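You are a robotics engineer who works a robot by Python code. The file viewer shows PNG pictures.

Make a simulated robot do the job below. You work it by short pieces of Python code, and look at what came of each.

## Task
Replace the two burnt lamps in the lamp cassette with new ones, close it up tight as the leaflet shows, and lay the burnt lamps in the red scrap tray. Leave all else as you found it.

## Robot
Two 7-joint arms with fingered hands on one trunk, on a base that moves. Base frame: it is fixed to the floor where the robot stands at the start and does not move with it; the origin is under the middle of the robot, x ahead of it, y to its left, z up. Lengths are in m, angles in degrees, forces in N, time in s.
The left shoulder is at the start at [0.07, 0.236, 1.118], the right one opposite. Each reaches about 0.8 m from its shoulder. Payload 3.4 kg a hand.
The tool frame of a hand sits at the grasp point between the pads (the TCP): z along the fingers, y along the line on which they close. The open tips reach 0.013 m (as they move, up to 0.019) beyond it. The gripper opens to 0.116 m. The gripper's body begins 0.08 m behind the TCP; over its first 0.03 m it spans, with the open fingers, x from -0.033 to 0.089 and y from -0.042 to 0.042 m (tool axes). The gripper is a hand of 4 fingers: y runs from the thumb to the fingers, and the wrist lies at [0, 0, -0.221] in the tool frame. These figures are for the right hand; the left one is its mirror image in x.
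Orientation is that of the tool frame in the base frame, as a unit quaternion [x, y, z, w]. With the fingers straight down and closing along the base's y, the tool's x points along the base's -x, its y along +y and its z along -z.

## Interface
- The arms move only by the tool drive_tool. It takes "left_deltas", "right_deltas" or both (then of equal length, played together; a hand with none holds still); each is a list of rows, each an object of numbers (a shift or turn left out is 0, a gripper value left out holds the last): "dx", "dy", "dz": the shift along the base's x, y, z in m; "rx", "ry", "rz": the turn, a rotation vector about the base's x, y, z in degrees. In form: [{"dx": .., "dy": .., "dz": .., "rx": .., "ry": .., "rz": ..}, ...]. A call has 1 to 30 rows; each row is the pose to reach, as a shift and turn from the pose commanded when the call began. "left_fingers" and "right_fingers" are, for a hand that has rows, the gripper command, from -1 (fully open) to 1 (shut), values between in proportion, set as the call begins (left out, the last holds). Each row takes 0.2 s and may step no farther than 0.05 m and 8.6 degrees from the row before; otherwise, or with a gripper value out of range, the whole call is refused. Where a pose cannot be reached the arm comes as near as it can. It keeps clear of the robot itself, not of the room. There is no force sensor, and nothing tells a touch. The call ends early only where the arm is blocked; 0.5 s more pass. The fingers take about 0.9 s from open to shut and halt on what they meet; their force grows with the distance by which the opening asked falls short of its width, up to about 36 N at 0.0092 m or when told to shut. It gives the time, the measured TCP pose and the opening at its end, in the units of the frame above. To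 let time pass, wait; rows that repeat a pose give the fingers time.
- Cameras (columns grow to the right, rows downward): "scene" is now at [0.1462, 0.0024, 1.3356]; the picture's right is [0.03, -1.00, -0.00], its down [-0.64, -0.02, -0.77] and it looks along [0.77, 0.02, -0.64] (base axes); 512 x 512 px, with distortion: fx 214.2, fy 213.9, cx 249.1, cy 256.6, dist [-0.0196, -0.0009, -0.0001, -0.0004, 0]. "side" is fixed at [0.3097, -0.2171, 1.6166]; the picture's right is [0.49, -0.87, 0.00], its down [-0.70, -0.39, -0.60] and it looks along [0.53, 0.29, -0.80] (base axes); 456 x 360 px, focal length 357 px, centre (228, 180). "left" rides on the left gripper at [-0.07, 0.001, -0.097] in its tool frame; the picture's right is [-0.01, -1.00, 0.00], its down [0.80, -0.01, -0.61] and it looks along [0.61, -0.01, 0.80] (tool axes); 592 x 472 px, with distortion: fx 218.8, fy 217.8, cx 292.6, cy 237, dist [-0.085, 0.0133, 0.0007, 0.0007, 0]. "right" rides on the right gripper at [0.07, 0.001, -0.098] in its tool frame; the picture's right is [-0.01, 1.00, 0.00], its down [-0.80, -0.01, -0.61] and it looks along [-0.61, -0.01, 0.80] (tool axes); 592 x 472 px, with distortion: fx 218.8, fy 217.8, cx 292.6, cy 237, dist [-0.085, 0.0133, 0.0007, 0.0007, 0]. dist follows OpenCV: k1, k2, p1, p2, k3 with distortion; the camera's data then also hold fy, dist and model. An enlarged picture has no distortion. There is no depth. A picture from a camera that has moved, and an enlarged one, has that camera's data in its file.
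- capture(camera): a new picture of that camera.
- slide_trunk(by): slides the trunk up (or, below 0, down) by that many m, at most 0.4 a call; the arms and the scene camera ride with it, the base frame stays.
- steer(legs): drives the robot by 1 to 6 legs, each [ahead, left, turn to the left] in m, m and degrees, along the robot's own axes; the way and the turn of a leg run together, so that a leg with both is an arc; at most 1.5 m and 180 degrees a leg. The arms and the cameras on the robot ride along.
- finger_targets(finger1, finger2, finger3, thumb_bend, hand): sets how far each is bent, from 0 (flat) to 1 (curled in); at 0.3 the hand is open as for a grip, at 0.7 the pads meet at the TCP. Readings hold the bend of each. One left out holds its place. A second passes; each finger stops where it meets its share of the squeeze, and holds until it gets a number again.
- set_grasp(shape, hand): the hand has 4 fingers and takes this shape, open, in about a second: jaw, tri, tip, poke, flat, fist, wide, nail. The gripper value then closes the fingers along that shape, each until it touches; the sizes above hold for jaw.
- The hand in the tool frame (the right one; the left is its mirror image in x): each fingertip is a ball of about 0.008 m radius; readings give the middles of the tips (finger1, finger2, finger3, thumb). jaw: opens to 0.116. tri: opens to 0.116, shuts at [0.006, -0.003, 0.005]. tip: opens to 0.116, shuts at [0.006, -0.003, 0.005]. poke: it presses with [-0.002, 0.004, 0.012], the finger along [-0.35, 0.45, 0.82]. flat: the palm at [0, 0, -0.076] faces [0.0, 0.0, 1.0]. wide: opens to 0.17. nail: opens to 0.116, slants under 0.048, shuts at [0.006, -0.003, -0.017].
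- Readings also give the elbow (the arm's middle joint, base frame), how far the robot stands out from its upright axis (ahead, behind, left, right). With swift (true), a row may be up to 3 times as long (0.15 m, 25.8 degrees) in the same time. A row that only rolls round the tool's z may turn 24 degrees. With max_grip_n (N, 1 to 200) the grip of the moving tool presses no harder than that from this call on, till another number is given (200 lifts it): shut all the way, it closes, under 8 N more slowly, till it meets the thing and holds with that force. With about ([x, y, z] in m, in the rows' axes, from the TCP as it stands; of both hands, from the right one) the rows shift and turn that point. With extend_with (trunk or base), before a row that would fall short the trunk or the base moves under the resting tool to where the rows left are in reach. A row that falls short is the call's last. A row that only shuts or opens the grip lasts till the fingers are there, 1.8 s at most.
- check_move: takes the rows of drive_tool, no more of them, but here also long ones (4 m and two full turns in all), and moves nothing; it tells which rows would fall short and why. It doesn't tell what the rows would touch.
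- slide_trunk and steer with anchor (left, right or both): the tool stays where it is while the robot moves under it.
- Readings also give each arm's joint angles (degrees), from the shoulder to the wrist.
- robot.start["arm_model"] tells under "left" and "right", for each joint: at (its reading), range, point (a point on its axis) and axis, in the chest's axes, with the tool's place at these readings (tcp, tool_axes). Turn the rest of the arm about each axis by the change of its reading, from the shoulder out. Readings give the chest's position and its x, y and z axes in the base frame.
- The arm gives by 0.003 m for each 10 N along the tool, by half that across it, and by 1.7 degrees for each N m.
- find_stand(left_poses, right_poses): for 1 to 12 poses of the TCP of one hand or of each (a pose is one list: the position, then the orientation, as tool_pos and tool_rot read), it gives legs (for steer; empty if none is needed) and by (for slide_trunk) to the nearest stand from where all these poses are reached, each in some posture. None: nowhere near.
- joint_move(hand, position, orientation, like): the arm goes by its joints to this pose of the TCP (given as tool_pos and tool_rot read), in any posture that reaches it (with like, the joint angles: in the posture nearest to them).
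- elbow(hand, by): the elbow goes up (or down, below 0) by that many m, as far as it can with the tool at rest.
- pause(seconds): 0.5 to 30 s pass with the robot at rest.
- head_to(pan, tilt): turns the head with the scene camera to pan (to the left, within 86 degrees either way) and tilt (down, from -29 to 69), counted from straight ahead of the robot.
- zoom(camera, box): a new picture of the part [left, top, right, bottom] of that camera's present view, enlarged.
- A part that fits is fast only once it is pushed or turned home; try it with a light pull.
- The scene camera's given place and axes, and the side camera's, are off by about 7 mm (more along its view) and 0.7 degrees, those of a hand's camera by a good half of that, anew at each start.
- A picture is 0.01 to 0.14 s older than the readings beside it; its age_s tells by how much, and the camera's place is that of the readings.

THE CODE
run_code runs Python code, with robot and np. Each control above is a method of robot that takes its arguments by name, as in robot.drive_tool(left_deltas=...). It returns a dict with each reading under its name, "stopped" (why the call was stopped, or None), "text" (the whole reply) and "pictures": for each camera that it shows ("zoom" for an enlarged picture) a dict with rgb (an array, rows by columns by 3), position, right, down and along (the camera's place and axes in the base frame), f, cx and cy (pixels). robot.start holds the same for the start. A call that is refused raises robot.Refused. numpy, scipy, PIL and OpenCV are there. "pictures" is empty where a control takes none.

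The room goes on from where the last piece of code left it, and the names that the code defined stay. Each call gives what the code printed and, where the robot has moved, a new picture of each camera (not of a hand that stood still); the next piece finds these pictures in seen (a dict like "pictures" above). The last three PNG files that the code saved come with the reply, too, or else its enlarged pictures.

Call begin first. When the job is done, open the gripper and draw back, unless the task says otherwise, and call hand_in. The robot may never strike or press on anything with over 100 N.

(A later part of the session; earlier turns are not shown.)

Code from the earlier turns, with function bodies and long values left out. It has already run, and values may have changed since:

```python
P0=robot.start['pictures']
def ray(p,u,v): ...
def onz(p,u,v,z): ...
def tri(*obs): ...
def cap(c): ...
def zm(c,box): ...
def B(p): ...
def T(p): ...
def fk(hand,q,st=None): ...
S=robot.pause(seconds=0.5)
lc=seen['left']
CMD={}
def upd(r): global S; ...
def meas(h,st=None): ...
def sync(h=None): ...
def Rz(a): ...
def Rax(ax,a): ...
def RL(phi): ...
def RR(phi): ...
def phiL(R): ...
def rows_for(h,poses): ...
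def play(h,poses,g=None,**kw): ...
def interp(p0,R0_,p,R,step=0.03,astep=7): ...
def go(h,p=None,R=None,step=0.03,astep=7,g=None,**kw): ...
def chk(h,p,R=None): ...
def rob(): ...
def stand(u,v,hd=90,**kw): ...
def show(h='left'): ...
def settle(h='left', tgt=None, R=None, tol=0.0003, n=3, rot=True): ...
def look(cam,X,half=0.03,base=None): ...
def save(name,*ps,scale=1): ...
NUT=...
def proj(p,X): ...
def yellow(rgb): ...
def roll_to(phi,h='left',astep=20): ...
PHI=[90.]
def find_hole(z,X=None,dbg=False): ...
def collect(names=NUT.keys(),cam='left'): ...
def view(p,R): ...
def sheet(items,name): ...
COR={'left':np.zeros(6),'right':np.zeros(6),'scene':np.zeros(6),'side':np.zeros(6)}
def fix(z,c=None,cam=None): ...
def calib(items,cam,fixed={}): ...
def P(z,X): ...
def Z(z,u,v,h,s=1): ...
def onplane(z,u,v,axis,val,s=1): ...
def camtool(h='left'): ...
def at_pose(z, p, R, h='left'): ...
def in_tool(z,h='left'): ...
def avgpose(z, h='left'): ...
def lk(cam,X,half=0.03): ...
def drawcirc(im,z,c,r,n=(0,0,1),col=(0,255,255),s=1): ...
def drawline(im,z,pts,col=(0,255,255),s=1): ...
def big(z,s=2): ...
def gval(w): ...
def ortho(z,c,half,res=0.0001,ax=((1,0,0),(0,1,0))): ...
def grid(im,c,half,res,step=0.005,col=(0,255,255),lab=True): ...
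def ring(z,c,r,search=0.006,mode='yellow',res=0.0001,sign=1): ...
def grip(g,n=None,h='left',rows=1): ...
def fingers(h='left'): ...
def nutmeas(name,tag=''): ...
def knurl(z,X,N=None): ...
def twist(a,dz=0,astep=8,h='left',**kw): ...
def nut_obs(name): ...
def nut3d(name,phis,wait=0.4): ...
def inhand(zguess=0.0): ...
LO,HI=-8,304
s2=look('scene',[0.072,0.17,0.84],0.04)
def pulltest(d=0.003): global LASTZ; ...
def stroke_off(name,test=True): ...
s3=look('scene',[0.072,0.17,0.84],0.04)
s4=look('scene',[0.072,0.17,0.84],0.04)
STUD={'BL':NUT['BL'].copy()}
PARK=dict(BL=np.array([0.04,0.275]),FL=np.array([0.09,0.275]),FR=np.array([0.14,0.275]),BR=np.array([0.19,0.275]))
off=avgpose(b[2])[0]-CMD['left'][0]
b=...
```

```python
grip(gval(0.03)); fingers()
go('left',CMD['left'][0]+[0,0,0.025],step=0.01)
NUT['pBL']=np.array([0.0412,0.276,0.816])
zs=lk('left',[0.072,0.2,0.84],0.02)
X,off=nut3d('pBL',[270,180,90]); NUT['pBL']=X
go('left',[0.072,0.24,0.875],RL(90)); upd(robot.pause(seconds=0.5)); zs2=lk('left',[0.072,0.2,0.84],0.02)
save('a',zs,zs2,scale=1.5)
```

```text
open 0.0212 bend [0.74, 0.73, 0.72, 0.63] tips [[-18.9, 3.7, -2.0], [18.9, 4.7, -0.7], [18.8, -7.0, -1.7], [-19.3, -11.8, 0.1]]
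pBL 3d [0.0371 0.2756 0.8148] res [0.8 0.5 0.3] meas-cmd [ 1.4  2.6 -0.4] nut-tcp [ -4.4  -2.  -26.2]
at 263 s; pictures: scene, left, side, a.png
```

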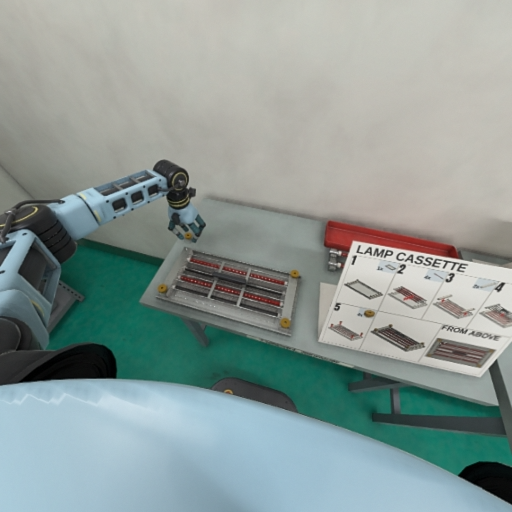

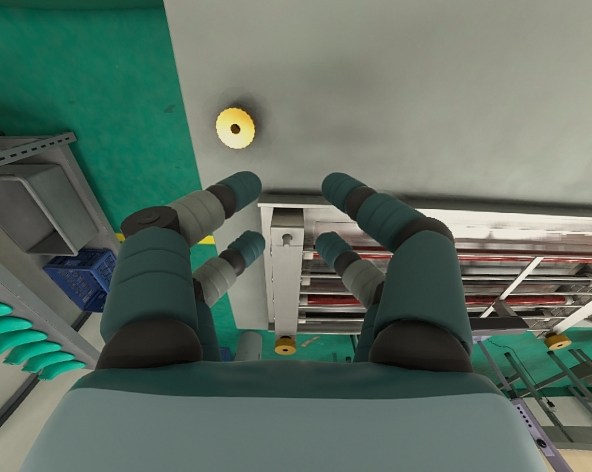

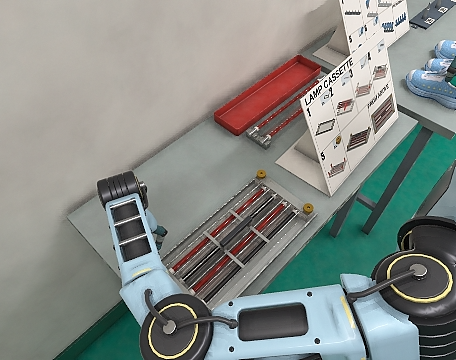

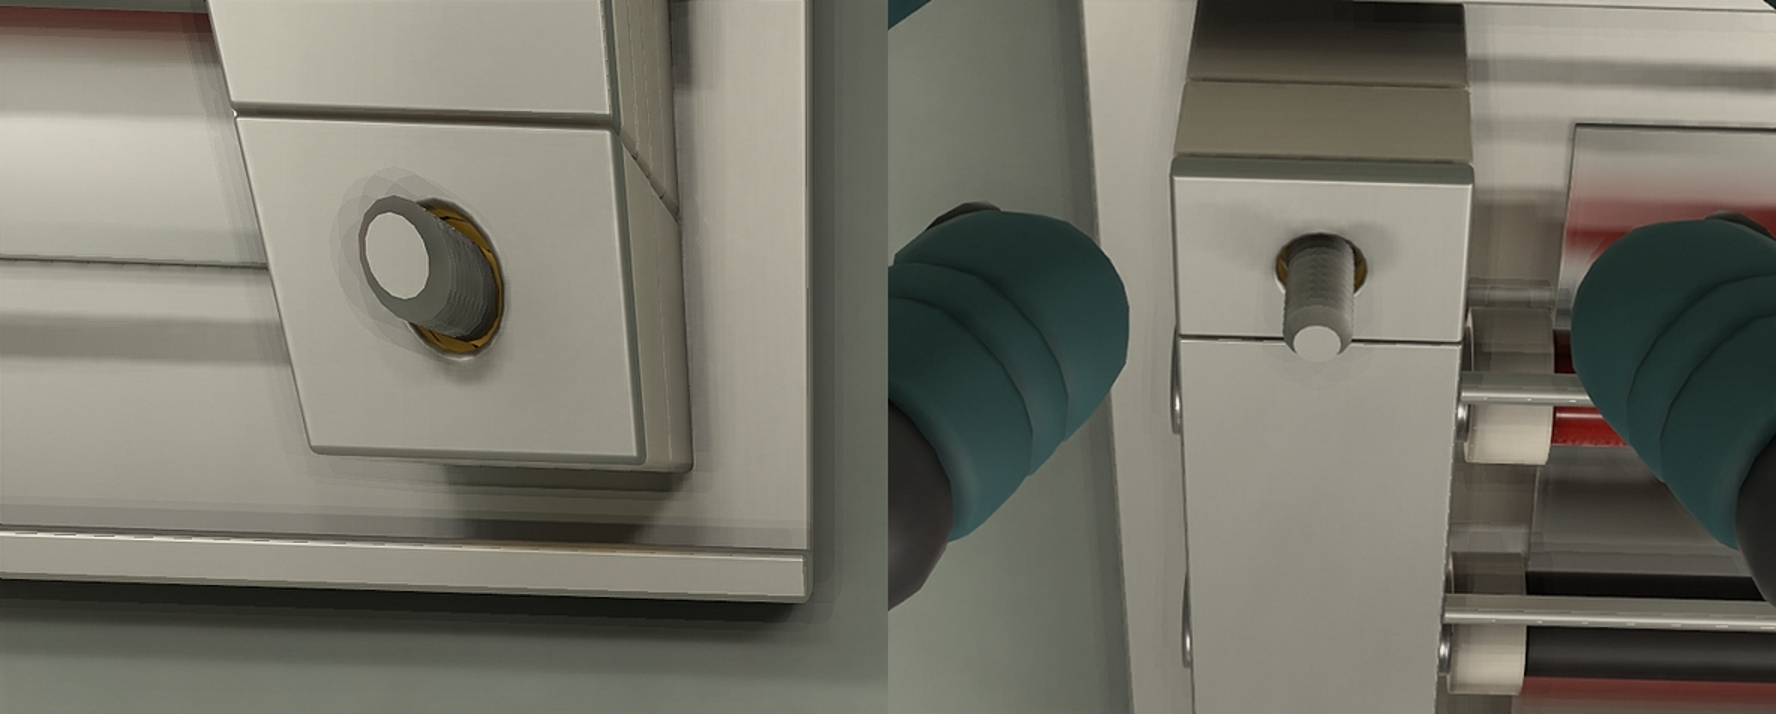

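```python
ZT=0.800
def opento(w,h='left'):
    grip(gval(w),h=h,rows=3)
    for i in range(6):
        ys=np.abs(np.array(S[h+'_fingertips'])[:,1])
        if abs(S[h+'_opening']-w)<0.003 and np.all(np.abs(ys-(w/2+0.008))<0.004): return
        upd(robot.pause(seconds=0.5))
    print('fingers not at',w); fingers(h)
def pulltest(d=0.003):
    global LASTZ
    upd(robot.pause(seconds=0.5)); a=inhand(); p0=CMD['left'][0]; out=[]
    for k in (1,2):
        play('left',[(p0+[0,0,d*k],CMD['left'][1])]*3); b=inhand()
        slip=(a[0][0]-b[0][0])/0.72; out.append(round(float(slip),1)); LASTZ=(a[2],b[2])
        if slip>1.0 or b[1]<0.3: 
            print('   engaged; in hand',a[0][:2].round(2),'slip',out,'scores %.2f %.2f'%(a[1],b[1]))
            opento(0.035); play('left',[(p0,CMD['left'][1])]*2); return False
    print('   FREE; in hand',a[0][:2].round(2),b[0][:2].round(2),'slip',out); return True
def stroke_off(name,test=True,dz=0.0003):
    if S['left_opening']<0.03: opento(0.035)
    X,off=nut3d(name,[HI,HI-180,LO]); NUT[name]=np.array([0.5*(NUT[name][0]+X[0]),0.5*(NUT[name][1]+X[1]),X[2]])
    play('left',[(NUT[name]+[0,0,dz]-off,CMD['left'][1])]*2)
    grip(1,20); twist(HI-LO,dz=0.0009,astep=22)
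    return pulltest() if test else False
def approach(name,phi=150):
    global LO,HI
    go('left',[CMD['left'][0][0],CMD['left'][0][1],0.90]); twist(phi-PHI[0],astep=20); opento(0.035)
    go('left',[NUT[name][0],NUT[name][1],0.90],RL(phi)); go('left',NUT[name]+[0,0,0.025],step=0.015)
    p0=PHI[0]-S['left_joint angles'][6]; LO,HI=round(p0-156),round(p0+156); print('range',LO,HI); show()
approach('FL')
X,off=nut3d('FL',[PHI[0],PHI[0]-90,PHI[0]+90]); NUT['FL']=X
twist(HI-PHI[0],astep=22); go('left',X+[0,0,0.003]-off,step=0.01)
for i in range(2): stroke_off('FL',test=False)
show(); b=inhand(); print(b[:2]); save('a',b[2])
```

```text
range -16 296
left pos [0.0708 0.0422 0.8753] err mm [-0.52    2.5933  0.3   ] rot err [-0.23  0.03  0.12] phi 150.1 open 0.0343 q [48.2, 87.3, -73.4, 125.6, -106.8, 71.0, 10.1] elbow [-0.0896 -0.1925  1.2089] t 268.7
FL 3d [0.0712 0.0399 0.8496] res [0.2 0.4 0.4] meas-cmd [ 0.4  1.5 -0.5] nut-tcp [ -0.5  -1.1 -24.9]
FL 3d [0.071  0.04   0.8485] res [0.5 0.3 0.6] meas-cmd [ 1.   1.5 -0.5] nut-tcp [-0.9  0.1 -4. ]
FL 3d [0.0709 0.0401 0.8501] res [0.7 0.2 0.6] meas-cmd [ 0.5  1.4 -0.5] nut-tcp [0.3 0.2 0.3]
left pos [0.0717 0.0406 0.8517] err mm [ 1.2857  1.9495 -0.0536] rot err [-0.26 -0.01  0.01] phi -64.0 open 0.0001 q [16.0, 83.6, -43.7, 123.7, -111.4, 71.3, 155.9] elbow [-0.09   -0.1928  1.1832] t 301.7
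(array([-0.45, -0.15,  0.  ]), 0.8487828373908997)
at 302 s; pictures: scene, left, side, a.png
```

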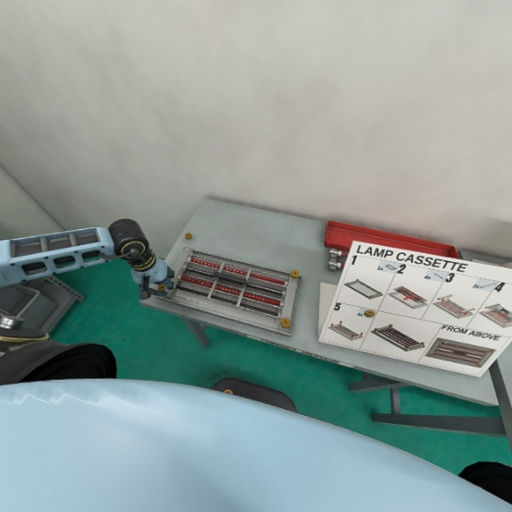

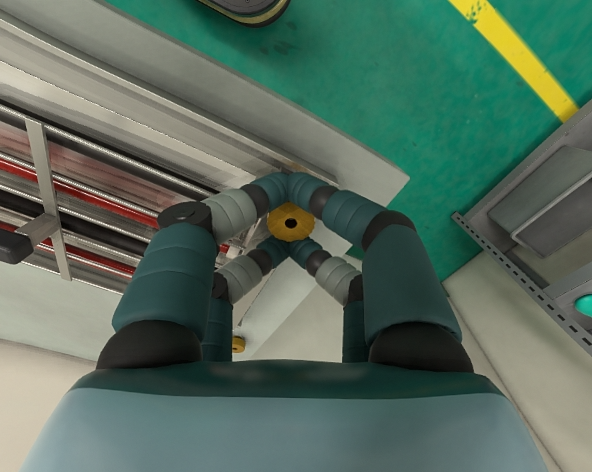

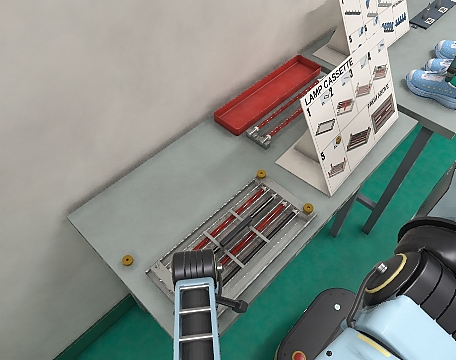

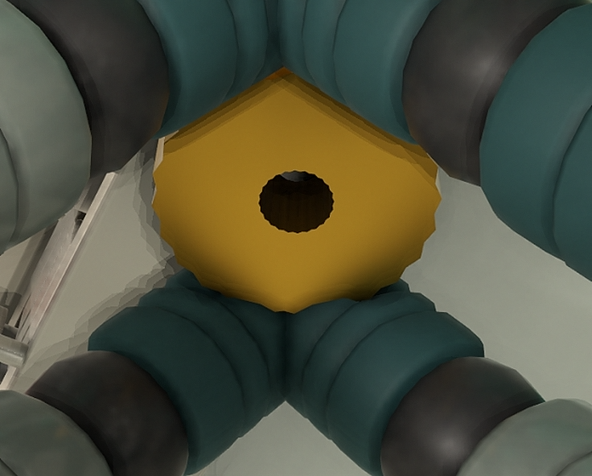

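```python
for i in range(3,10):
    if stroke_off('FL',test=(i>=5)): print('free after',i); break
show(); save('a',LASTZ[1],look('scene',[0.072,0.07,0.84],0.04))
```

```text
FL 3d [0.0715 0.04   0.8513] res [0.6 0.2 0.4] meas-cmd [1.2 1.8 0.4] nut-tcp [-0.2 -0.4 -0.9]
FL 3d [0.0714 0.0398 0.8523] res [0.1 0.1 0.2] meas-cmd [ 1.3  0.8 -0.3] nut-tcp [0.  0.7 0.6]
FL 3d [0.0714 0.0398 0.8533] res [0.6 0.3 0.7] meas-cmd [0.4 1.5 0.9] nut-tcp [ 1.  -0.7 -1.4]
   FREE; in hand [-0.15  0.85] [-0.15  0.85] slip [0.0, 0.0]
free after 5
left pos [0.072  0.0388 0.8598] err mm [1.036  0.3932 0.2077] rot err [-0.1   0.05  0.17] phi -63.8 open 0.0 q [19.5, 84.7, -46.5, 124.4, -110.2, 71.2, 156.0] elbow [-0.0883 -0.1945  1.1916] t 343.7
at 344 s; pictures: scene, left, side, a.png
```

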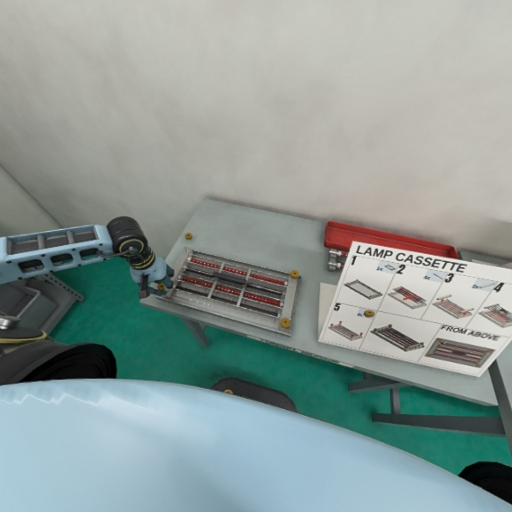

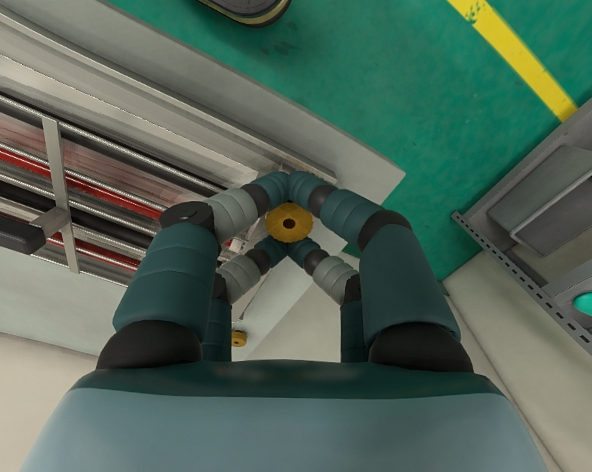

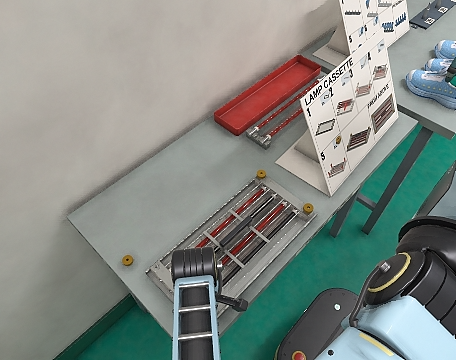

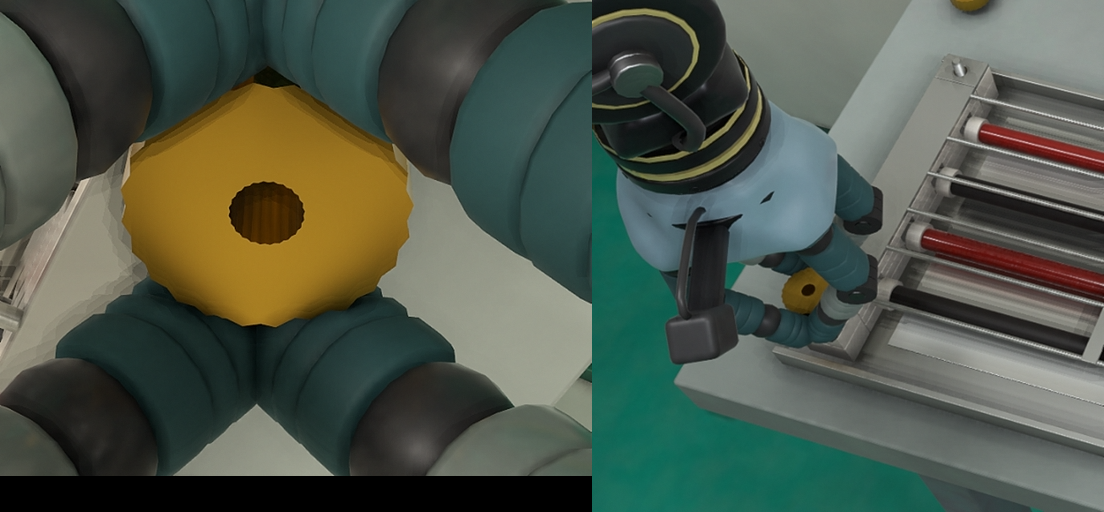

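```python
def park(name):
    STUD[name]=NUT[name].copy()
    go('left',CMD['left'][0]+[0,0,0.012],step=0.006); b=inhand(); assert b[1]>0.35,b[:2]
    go('left',[*CMD['left'][0][:2],0.895],step=0.012)
    twist(270-PHI[0] if PHI[0]>180 else 90-PHI[0],astep=15)
    go('left',[*PARK[name],0.895],step=0.02); go('left',[*PARK[name],0.828],step=0.015); upd(robot.pause(seconds=0.5)); b=inhand(); assert b[1]>0.35,b[:2]
    off=avgpose(b[2])[0]-CMD['left'][0]; dz=-b[0][0]/0.72/1000; print(b[:2],off,dz)
    zt=ZT+0.015+dz
    for zz in [zt+0.004,zt+0.001,zt-0.001]:
        play('left',[(np.array([*PARK[name],zz])-[0,0,off[2]],CMD['left'][1])]*3)
    b=inhand(); print(avgpose(b[2])[0],b[:2])
    opento(0.033); fingers()
    NUT['p'+name]=np.array([*(PARK[name]+off[:2]),ZT+0.015])
    go('left',CMD['left'][0]+[0,0,0.025],step=0.01)
    X,off=nut3d('p'+name,[PHI[0],PHI[0]-90]); NUT['p'+name]=X
park('FL')
go('left',[0.30,0.22,0.95],step=0.03); twist(180-PHI[0],astep=20)
go('left',[0.40,0.13,0.95],RL(180),step=0.03); upd(robot.pause(seconds=0.5)); show(); l1=lk('left',[0.55,0.13,0.93],0.13); c1=fix(dict(cap('left'),cam='left'))
```

```text
(array([-0.05,  0.95,  0.  ]), 0.7427215576171875) [ 0.0003  0.002  -0.0003] 6.944444444444404e-05
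[0.0907 0.2768 0.8147] (array([-0.05,  0.95,  0.  ]), 0.7379720211029053)
open 0.0331 bend [0.59, 0.59, 0.59, 0.58] tips [[-19.6, 23.7, 3.7], [18.5, 25.1, 4.5], [19.2, -23.7, 4.5], [-18.2, -24.1, 4.5]]
pFL 3d [0.0911 0.2765 0.8149] res [0. 0.] meas-cmd [-0.   1.1 -0.1] nut-tcp [  1.1   0.4 -24.4]
left pos [0.399  0.1309 0.9507] err mm [-1.006   0.9241  0.7   ] rot err [0.11 0.02 0.24] phi -179.8 open 0.0333 q [64.4, 18.2, -71.6, 99.3, -112.9, 102.6, 73.9] elbow [0.1208 0.0184 1.1171] t 364.4
at 364 s; pictures: scene, left, side, 593_zoom.png, 597_zoom.png, 603_zoom.png
```

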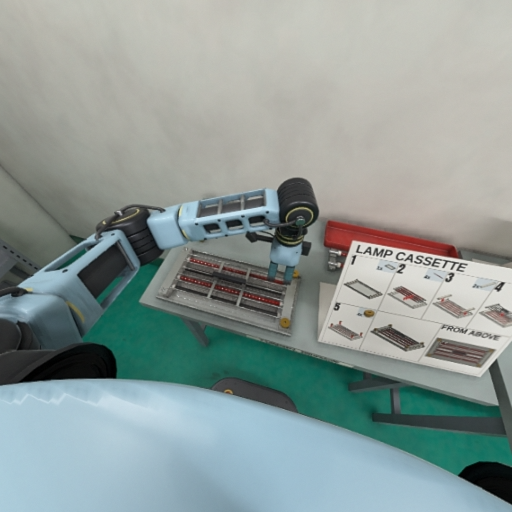

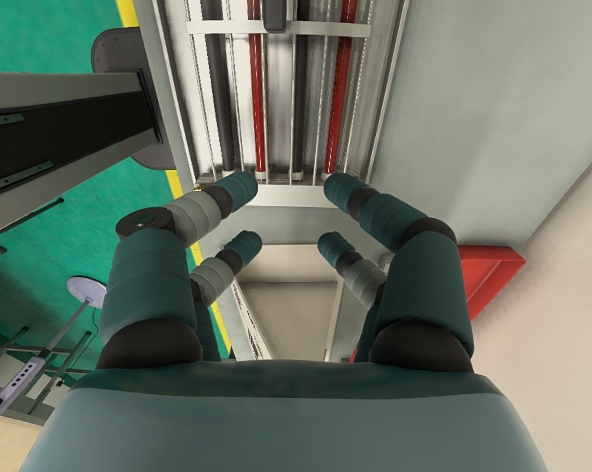

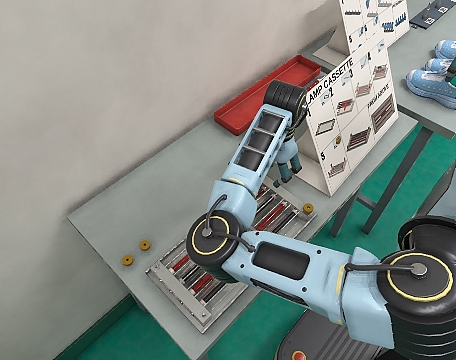

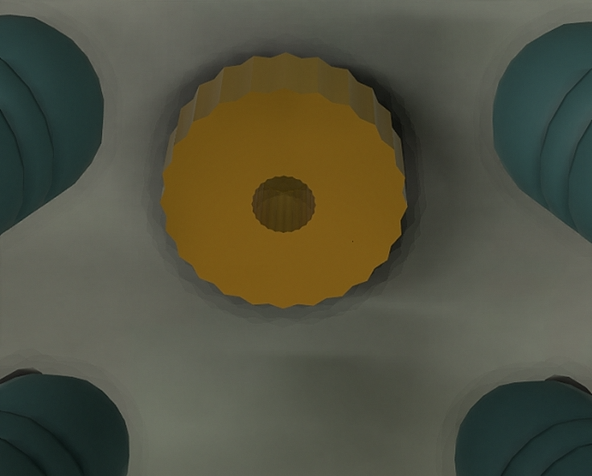

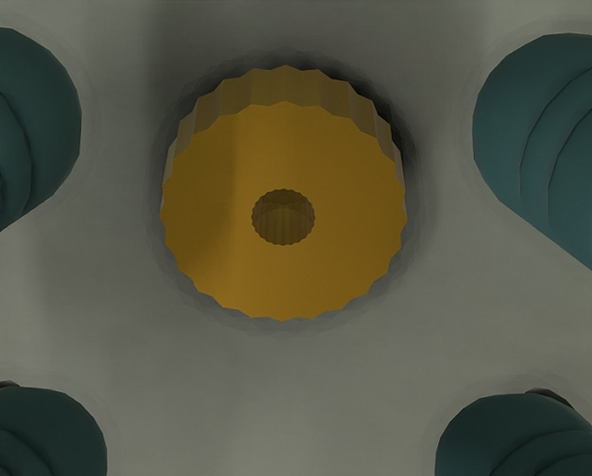

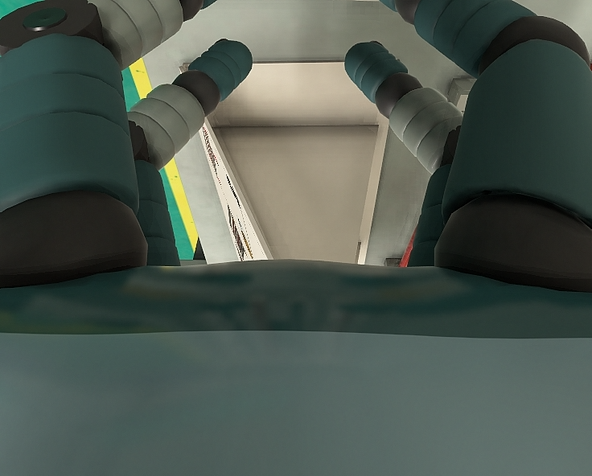

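```python
NUT['FR']=np.array([0.4545,0.0375,0.8493]); NUT['BR']=np.array([0.4555,0.198,0.8493])
go('left',[0.44,0.195,0.93],RL(180)); go('left',NUT['BR']+[0,0,0.03],step=0.015)
X,off=nut3d('BR',[180,240,120]); NUT['BR']=X; show()
twist(180-PHI[0],astep=20)
go('left',[0.45,0.19,0.91]); go('left',[0.45,0.04,0.91]); go('left',NUT['FR']+[0,0,0.03],step=0.015)
X,off=nut3d('FR',[180,220,120]); NUT['FR']=X; show()
twist(180-PHI[0],astep=20)
go('left',[0.40,0.06,0.93]); go('left',[0.30,0.06,0.95],Rax([0,1,0],-20)@RL(150)); PHI[0]=150; upd(robot.pause(seconds=0.5))
lc=cap('left'); lc['cam']='left'; lc['st']=S; lc=at_pose(lc,*avgpose(lc))
scn=look('scene',[0.55,0.12,0.93],0.2); sd=look('side',[0.55,0.12,0.93],0.2)
save('a',lc,scale=2); save('b',scn,scale=2); save('c',sd,scale=2)
```

```text
Traceback (most recent call last):
  File "code36", line 4, in <module>
    X,off=nut3d('BR',[180,240,120]); NUT['BR']=X; show()
          ~~~~~^^^^^^^^^^^^^^^^^^^^
  File "code25", line 12, in nut3d
    X,e=tri(*obs); X=T(X); off=np.mean(offs,0)
        ~~~^^^^^^
  File "code2", line 30, in tri
    X=np.linalg.solve(A,b)
numpy.linalg.LinAlgError: Singular matrix
at 372 s; pictures: scene, left, side, 610_zoom.png, 614_zoom.png, 618_zoom.png
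```

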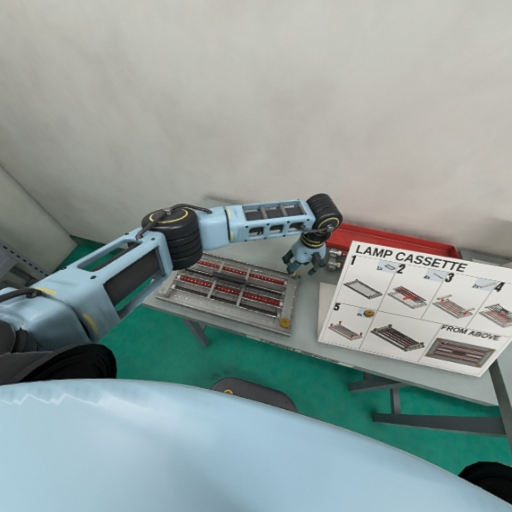

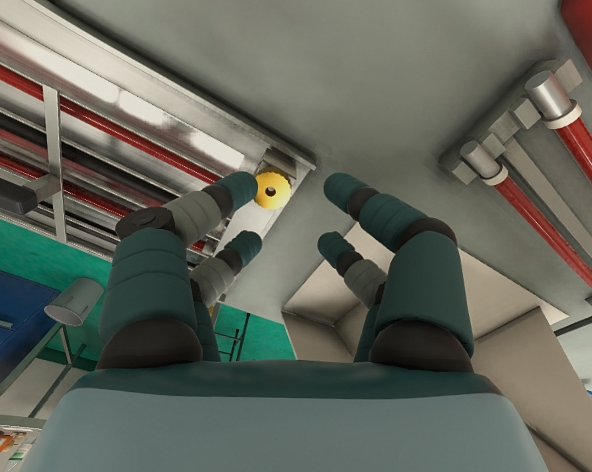

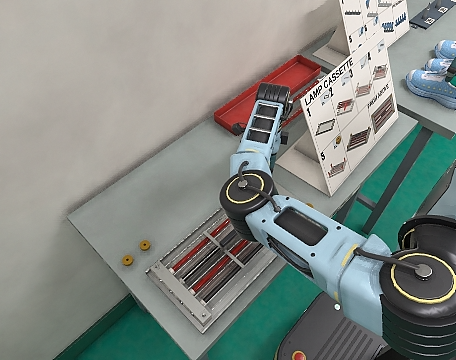

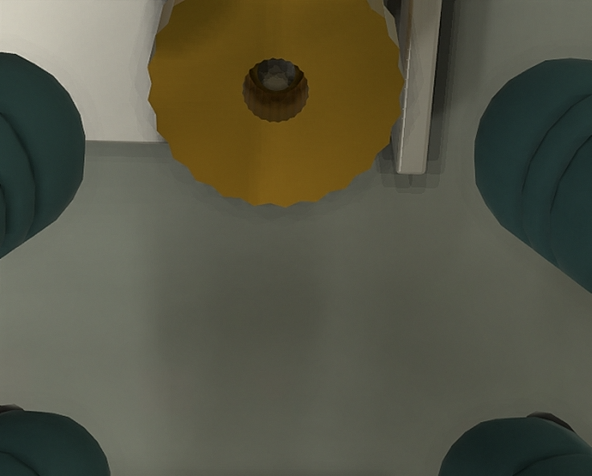

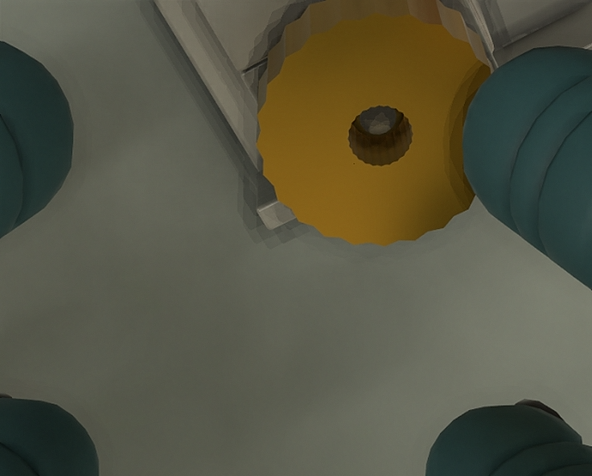

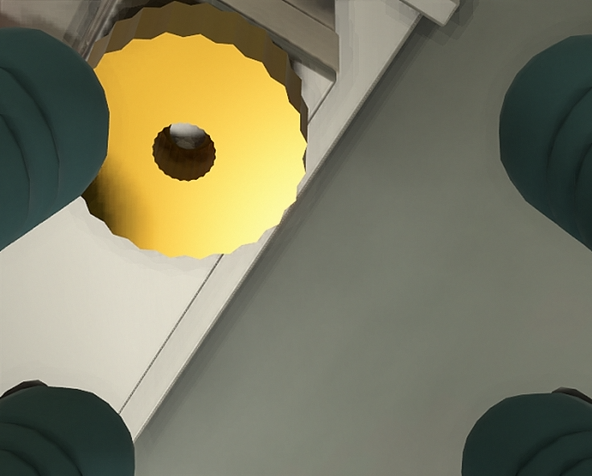

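```python
NUT['FR']=np.array([0.441,0.0375,0.8493]); NUT['BR']=np.array([0.4415,0.197,0.8493])
go('left',NUT['BR']+[0,0,0.03],step=0.015)
X,off=nut3d('BR',[120,240,180]); NUT['BR']=X; show()
go('left',[0.44,0.19,0.91]); go('left',[0.44,0.04,0.91]); go('left',NUT['FR']+[0,0,0.03],step=0.015)
X,off=nut3d('FR',[180,220,120]); NUT['FR']=X; show()
twist(150-PHI[0],astep=20)
go('left',[0.40,0.06,0.93]); go('left',[0.30,0.06,0.95],RL(150)); upd(robot.pause(seconds=0.5))
lc=cap('left'); lc['cam']='left'; lc['st']=S; lc=at_pose(lc,*avgpose(lc))
scn=look('scene',[0.55,0.12,0.93],0.2); sd=look('side',[0.55,0.12,0.93],0.2)
save('a',lc,scale=2); save('b',scn,scale=2); save('c',sd,scale=2)
```

```text
BR 3d [0.4418 0.197  0.85  ] res [0.3 0.3] meas-cmd [ 0.2  0.9 -0.5] nut-tcp [  0.1  -0.9 -28.7]
left pos [0.4419 0.1983 0.8786] err mm [ 0.4259  1.3421 -0.7   ] rot err [ 0.02 -0.11  0.01] phi -180.0 open 0.0334 q [65.2, 3.8, -77.9, 68.3, -116.7, 89.7, 61.0] elbow [0.189  0.0256 1.1135] t 376.8
FR 3d [0.4401 0.0375 0.8505] res [0.5 0.5 0.3] meas-cmd [0.5 1.9 1. ] nut-tcp [ -1.4  -1.9 -29.7]
left pos [0.4411 0.0401 0.8807] err mm [0.1464 2.6289 1.4   ] rot err [-0.02  0.26  0.  ] phi 120.0 open 0.0334 q [66.1, 14.5, -91.3, 107.2, -114.4, 90.1, 32.2] elbow [0.137  0.0215 1.1141] t 384.6
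at 389 s; pictures: scene, left, side, a.png, b.png, c.png
```

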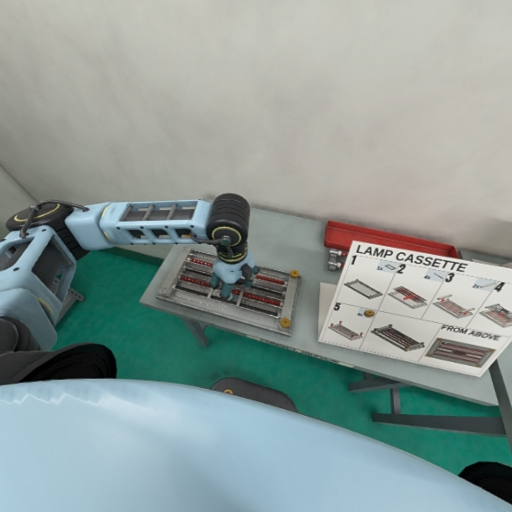

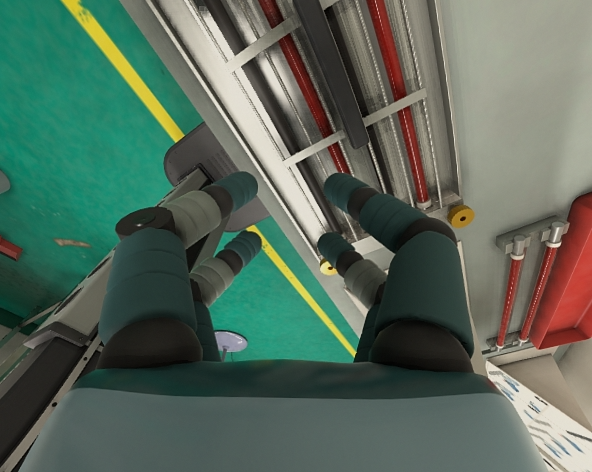

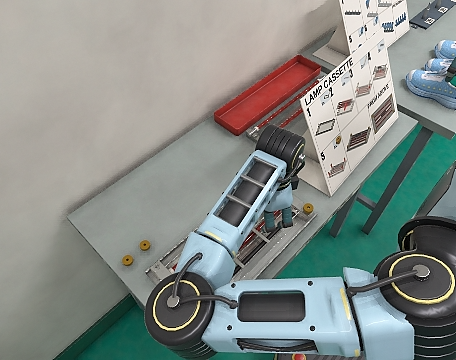

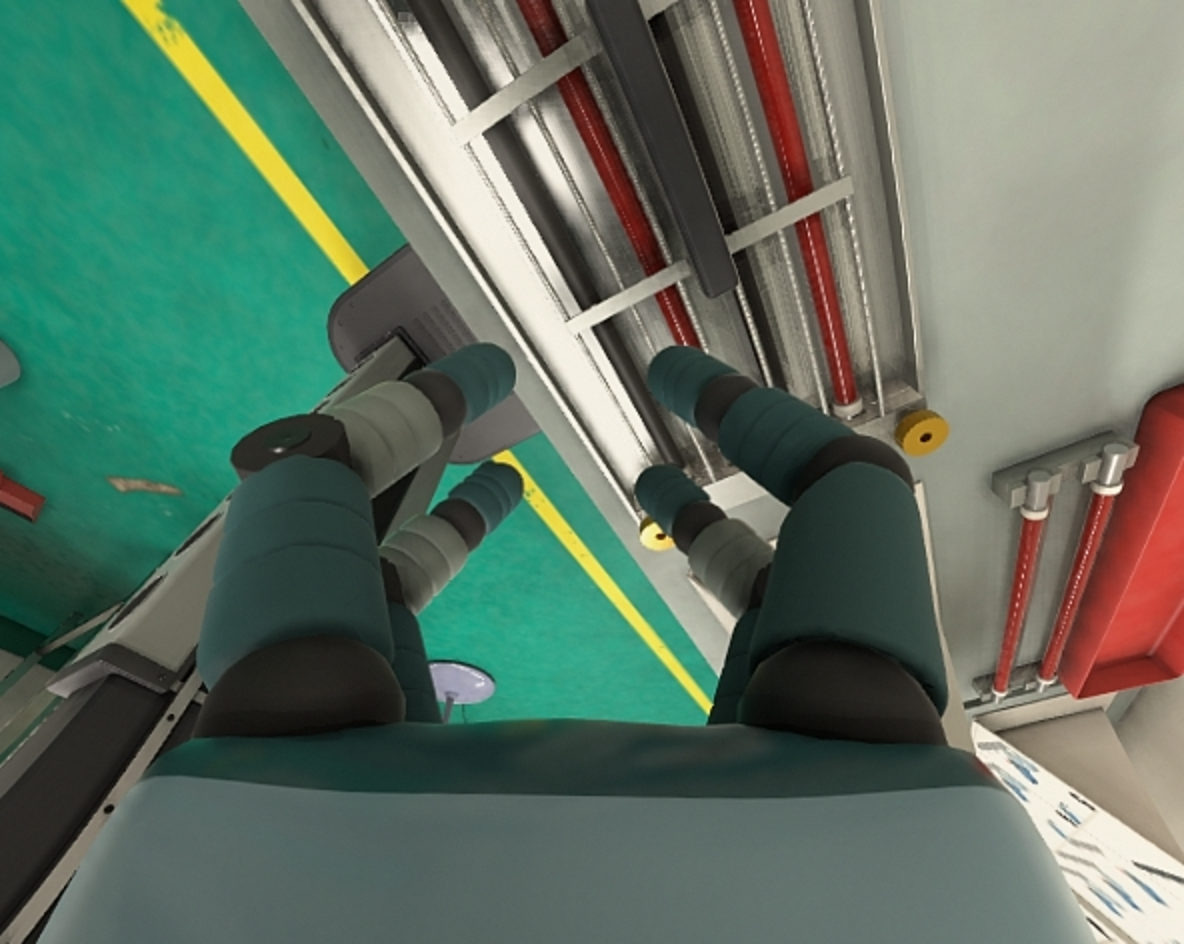

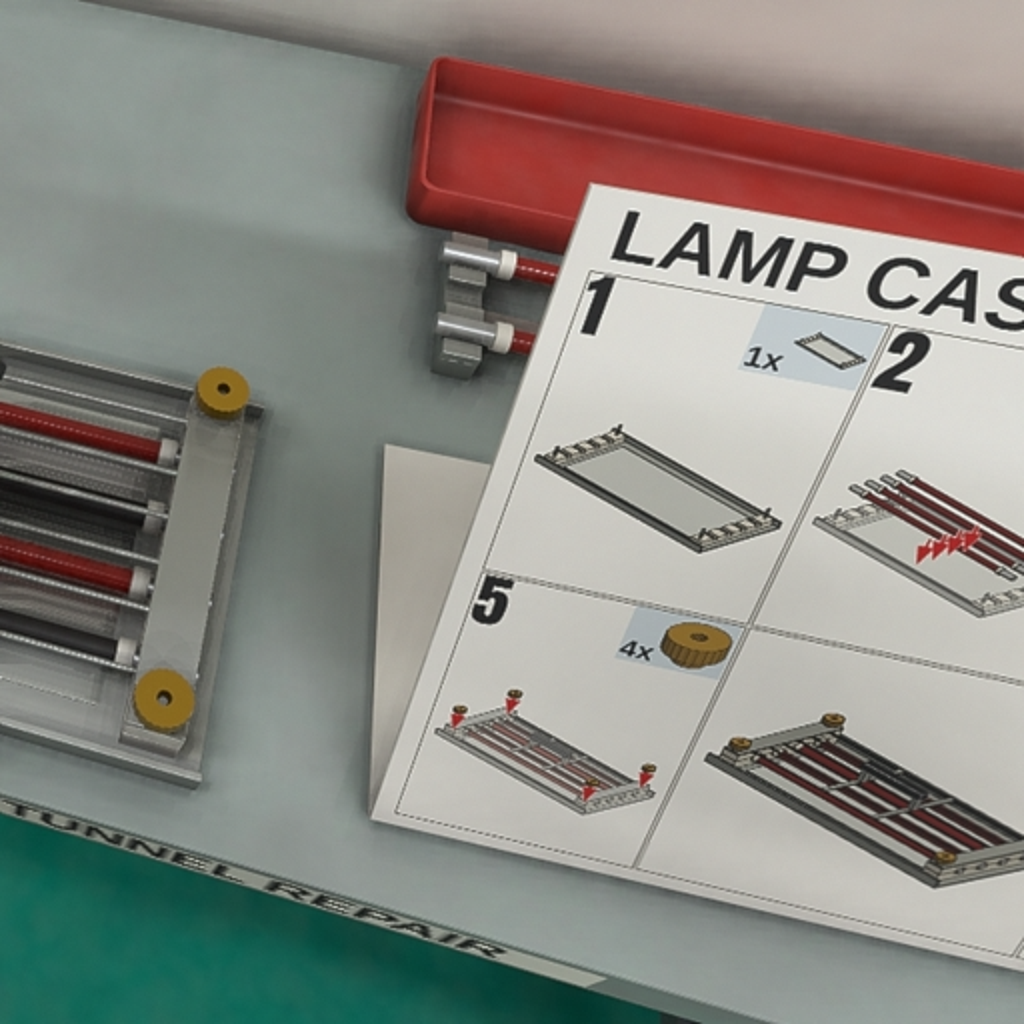

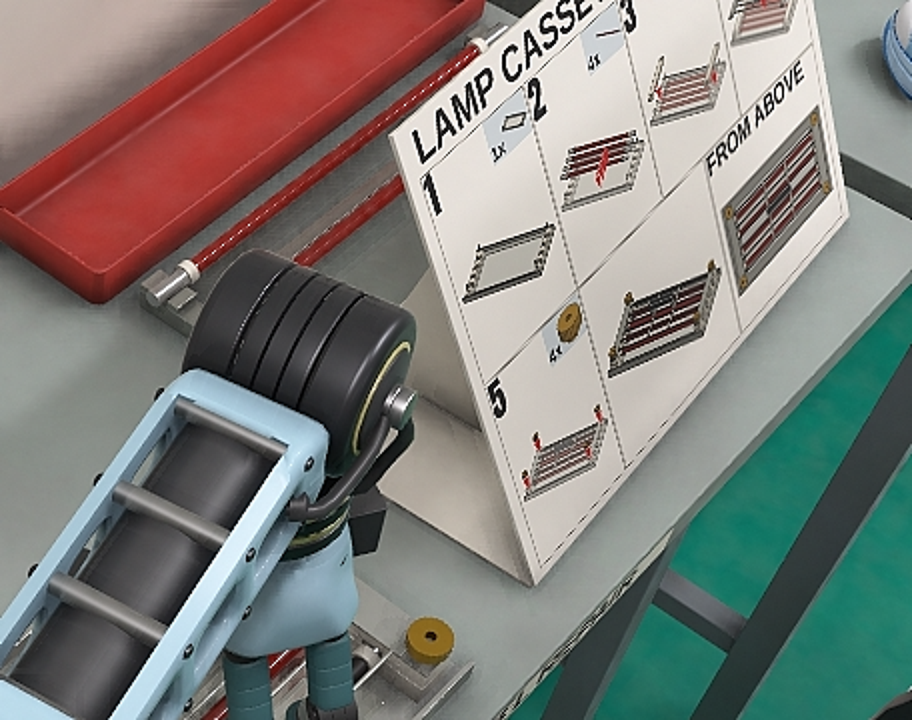

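```python
NUT['FR'][2]=NUT['BR'][2]=0.8493
s0=dict(P0['side'],cam='side')
items=[('side','FR',sd,np.array([430,636])/2,None),('side','BL0',s0,np.array([156.3,264.3]),None),('side','FL0',s0,np.array([204,313]),None),('side','BR',s0,np.array([261.3,173.5]),None)]
fx=dict(FR=NUT['FR'],BR=NUT['BR'],BL0=np.array([0.0723,0.2,0.8493]),FL0=np.array([0.0713,0.0399,0.8493]))
COR['side'],_=calib(items,'side',fx)
scn2=look('scene',NUT['pBL'],0.05); scn2f=fix(scn2)
X,sc_,v=ring(scn2f,NUT['pBL'],0.0034,search=0.02); uv=proj(scn2f,B(X))[0]; print(X,sc_)
fx['pBL']=NUT['pBL']
items=[('scene','FR',scn,np.array([165,698])/2,None),('scene','BR',scn,np.array([223.5,389])/2,None),('scene','pBL',scn2,uv,None)]
COR['scene'],_=calib(items,'scene',fx)
a_,b_=fix(scn),fix(sd)
for nm,(p1,p2) in dict(TL=((590,183),(389,131)),BL=((372,820),(534,585)),tray=((430,190),(98,273))).items():
    X,e=tri((a_,p1[0]/2,p1[1]/2),(b_,p2[0]/2,p2[1]/2)); print(nm,T(X),e)
print('stand corner',Z(a_,385,445,0.803,2),Z(a_,490,464,0.803,2),'leaf bottom',Z(a_,1024,970,0.803,2),'top',Z(a_,1024,258,1.06,2))
```

```text
t mm [-1.0327  0.5277 -4.7334] r deg [-0.0888  0.0297  0.5639] sd [3.4814 3.438  4.1544] [0.2225 0.2193 0.3012]
res mm [0.82 1.29 1.19 1.11]
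[0.0364 0.2732 0.8148] 0.3248847723007202
t mm [-0.085  -0.3197 -0.2477] r deg [0.063  0.1016 0.1024] sd [3.0049 3.0861 2.6724] [0.2539 0.241  0.2402]
res mm [0.59 0.64 0.12]
TL [0.5339 0.1775 1.063 ] [0.0013 0.0013]
BL [0.5408 0.0261 0.804 ] [0.0006 0.0006]
tray [0.537  0.3768 0.8243] [0.0013 0.0013]
stand corner [0.5304 0.2152 0.803 ] [0.5832 0.2186 0.803 ] leaf bottom [0.8053 0.0387 0.803 ] top [0.6727 0.1843 1.06  ]
at 389 s; pictures: 657_zoom.png
```

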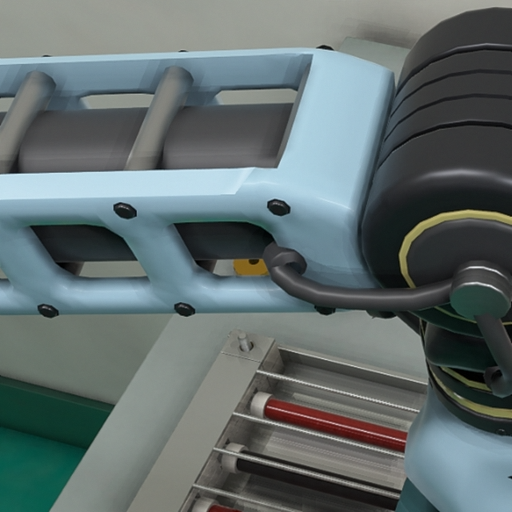

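```python
approach('BR')
X,off=nut3d('BR',[PHI[0],PHI[0]+90]); NUT['BR']=0.5*(NUT['BR']+X)
twist(HI-PHI[0],astep=22); go('left',NUT['BR']+[0,0,0.003]-off,step=0.01)
stroke_off('BR',test=False)
show(); b=inhand(); print(b[:2]); save('a',b[2],look('scene',[0.5,0.18,0.93],0.15))
```

```text
range -38 274
left pos [0.4426 0.1978 0.8765] err mm [0.7562 0.7796 2.2   ] rot err [-0.13 -0.1   0.02] phi 150.0 open 0.0349 q [68.1, 4.1, -82.5, 67.8, -112.3, 86.8, 32.1] elbow [0.1858 0.0308 1.1221] t 393.7
BR 3d [0.4417 0.197  0.8509] res [0.3 0.3] meas-cmd [0.9 1.6 0.6] nut-tcp [ -1.   -1.6 -24.1]
BR 3d [0.4429 0.1978 0.8501] res [0.3 0.3 0.4] meas-cmd [ 1.2  1.5 -0.6] nut-tcp [ 0.8  0.8 -1.7]
left pos [0.4415 0.1976 0.8505] err mm [ 0.3598  1.7389 -1.4086] rot err [-0.07 -0.09  0.18] phi -85.8 open 0.0 q [58.3, 1.5, -71.9, 64.9, -125.5, 90.2, 151.5] elbow [0.1982 0.0165 1.0871] t 410.5
(array([-0.75,  0.45,  0.  ]), 0.7386935949325562)
at 410 s; pictures: scene, left, side, a.png
```

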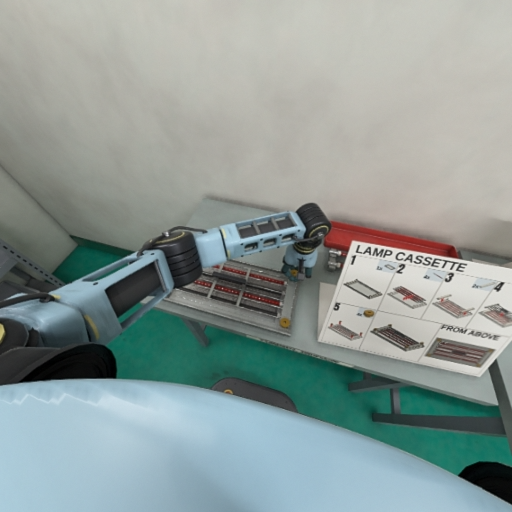

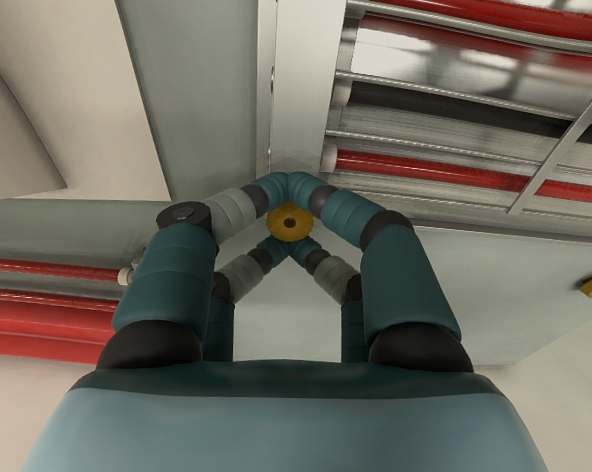

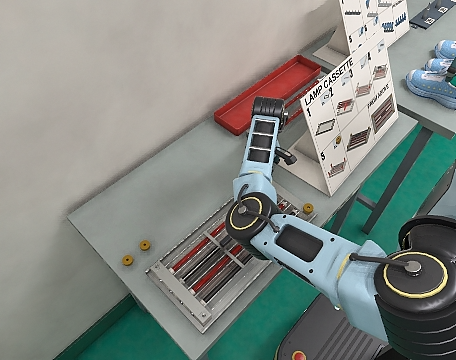

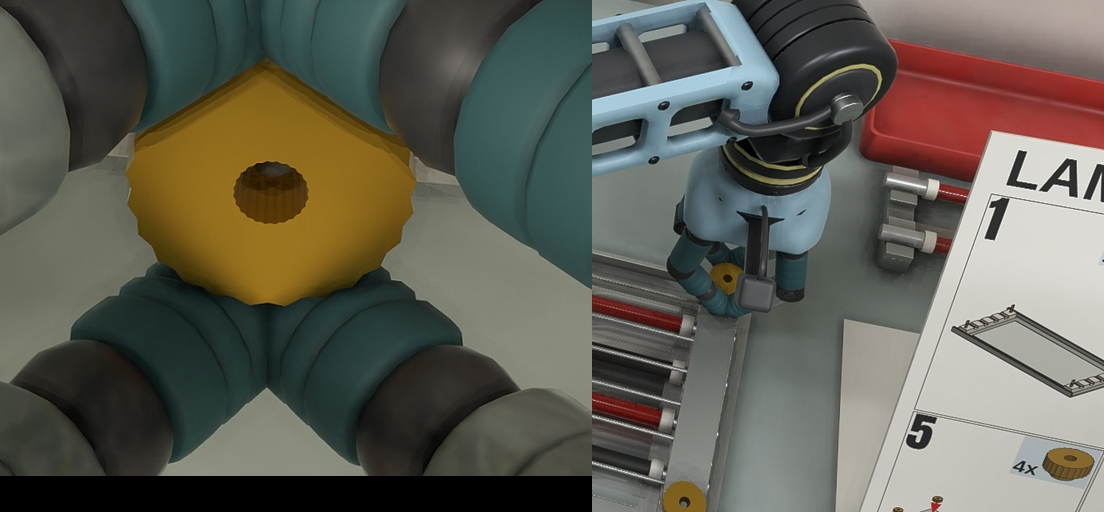

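```python
free=False
for i in range(2,10):
    if stroke_off('BR',test=(i>=5)): print('free after',i); free=True; break
if free: park('BR')
show(); save('a',look('scene',[0.3,0.2,0.84],0.15))
```

```text
BR 3d [0.4425 0.1976 0.8502] res [0.2 0.1 0.2] meas-cmd [0.7 1.6 0.2] nut-tcp [ 0.6  0.2 -1.9]
BR 3d [0.4423 0.1976 0.8513] res [0.4 0.3 0.6] meas-cmd [1.1 0.8 0.4] nut-tcp [-0.4  0.8 -0.3]
BR 3d [0.4426 0.1974 0.8515] res [0.4 0.1 0.4] meas-cmd [ 0.4  1.4 -0.4] nut-tcp [ 0.9 -0.7 -0.2]
BR 3d [0.4422 0.1973 0.8529] res [0.3 0.3 0.5] meas-cmd [ 1.1  1.5 -0.4] nut-tcp [-1.  -0.3  0.2]
   FREE; in hand [0.15 0.35] [-0.45 -0.35] slip [0.8, 0.8]
free after 5
(array([-0.75, -0.45,  0.  ]), 0.7122622132301331) [-0.0005  0.0008 -0.0011] 0.0010416666666666677
[0.191  0.2761 0.8152] (array([-0.55, -0.35,  0.  ]), 0.7305541038513184)
open 0.0329 bend [0.59, 0.59, 0.59, 0.59] tips [[-18.7, 24.5, 5.4], [19.4, 23.9, 4.3], [18.8, -24.6, 4.9], [-18.4, -24.3, 5.3]]
pBR 3d [0.1888 0.2764 0.8139] res [0.3 0.3] meas-cmd [ 0.5  1.3 -0.8] nut-tcp [ -1.7   0.1 -26.5]
left pos [0.1901 0.277  0.8399] err mm [ 0.0521  1.966  -1.2826] rot err [0.07 0.36 0.01] phi -180.0 open 0.033 q [63.8, 29.8, -74.4, 61.7, -111.1, 81.1, 29.8] elbow [0.0655 0.0006 1.1194] t 480.1
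at 480 s; pictures: scene, left, side, a.png
```

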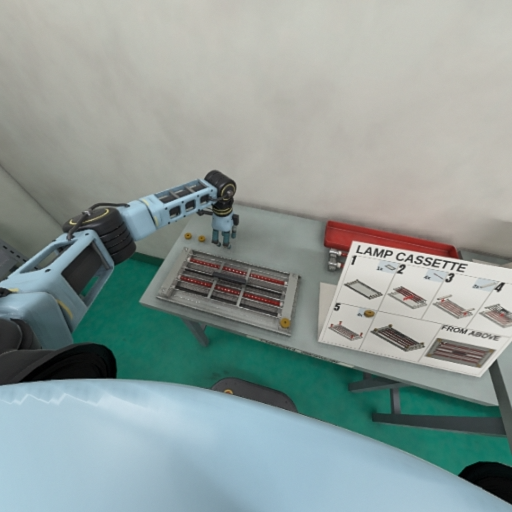

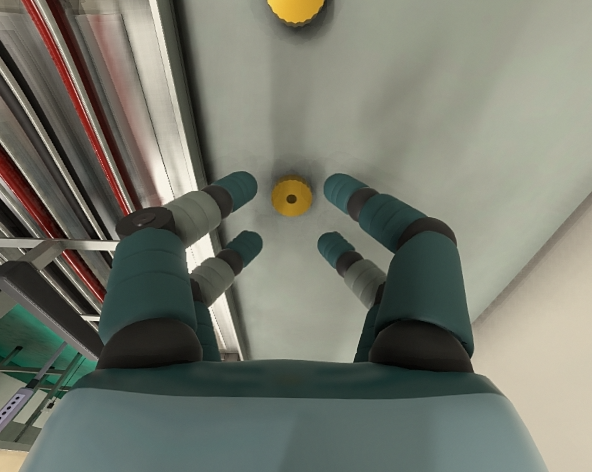

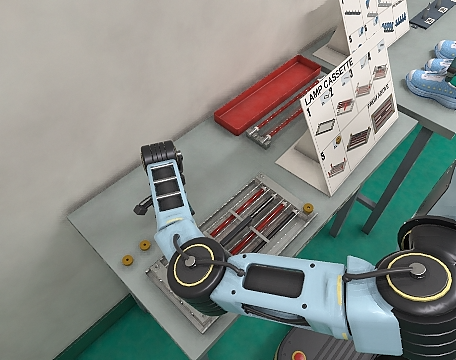

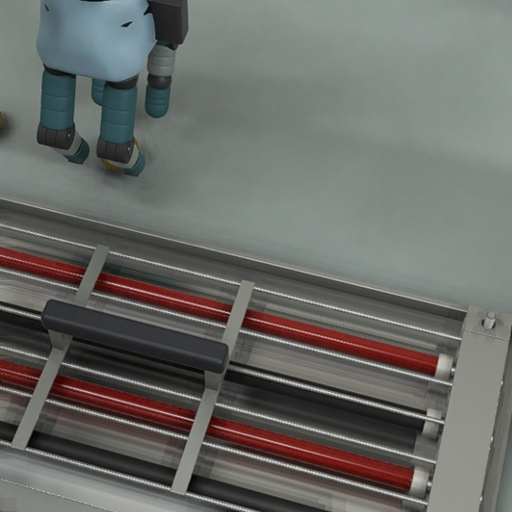

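```python
def approach(name,phi=150,zc=0.915):
    global LO,HI
    go('left',[CMD['left'][0][0],CMD['left'][0][1],zc]); twist(phi-PHI[0],astep=20); opento(0.035)
    go('left',[NUT[name][0],NUT[name][1],zc],RL(phi)); go('left',NUT[name]+[0,0,0.025],step=0.015)
    p0=PHI[0]-S['left_joint angles'][6]; LO,HI=round(p0-156),round(p0+156); print('range',LO,HI); show()
approach('FR')
X,off=nut3d('FR',[PHI[0],PHI[0]+90]); NUT['FR']=0.5*(NUT['FR']+X)
twist(HI-PHI[0],astep=22); go('left',NUT['FR']+[0,0,0.003]-off,step=0.01)
free=False
for i in range(1,10):
    if stroke_off('FR',test=(i>=5)): print('free after',i); free=True; break
show(); save('a',look('scene',[0.45,0.1,0.9],0.15))
```

```text
range -65 247
left pos [0.4411 0.0413 0.8741] err mm [ 1.0633  3.7914 -0.2   ] rot err [-0.08  0.24  0.27] phi 150.3 open 0.0347 q [58.7, 14.6, -85.7, 106.5, -120.1, 94.5, 58.9] elbow [0.1354 0.0051 1.0838] t 487.0
FR 3d [ 0.3392 -0.1256  1.2089] res [0.] meas-cmd [ 0.4  2.3 -0.2] nut-tcp [-101.3 -165.4  334.8]
Traceback (most recent call last):
  File "code41", line 12, in <module>
    if stroke_off('FR',test=(i>=5)): print('free after',i); free=True; break
       ~~~~~~~~~~^^^^^^^^^^^^^^^^^^
  File "code33", line 22, in stroke_off
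    X,off=nut3d(name,[HI,HI-180,LO]); NUT[name]=np.array([0.5*(NUT[name][0]+X[0]),0.5*(NUT[name][1]+X[1]),X[2]])
          ~~~~~^^^^^^^^^^^^^^^^^^^^^
  File "code25", line 12, in nut3d
    X,e=tri(*obs); X=T(X); off=np.mean(offs,0)
        ~~~^^^^^^
  File "code2", line 30, in tri
    X=np.linalg.solve(A,b)
numpy.linalg.LinAlgError: Singular matrix
at 502 s; pictures: scene, left, side, 803_zoom.png, 807_zoom.png, 811_zoom.png
```

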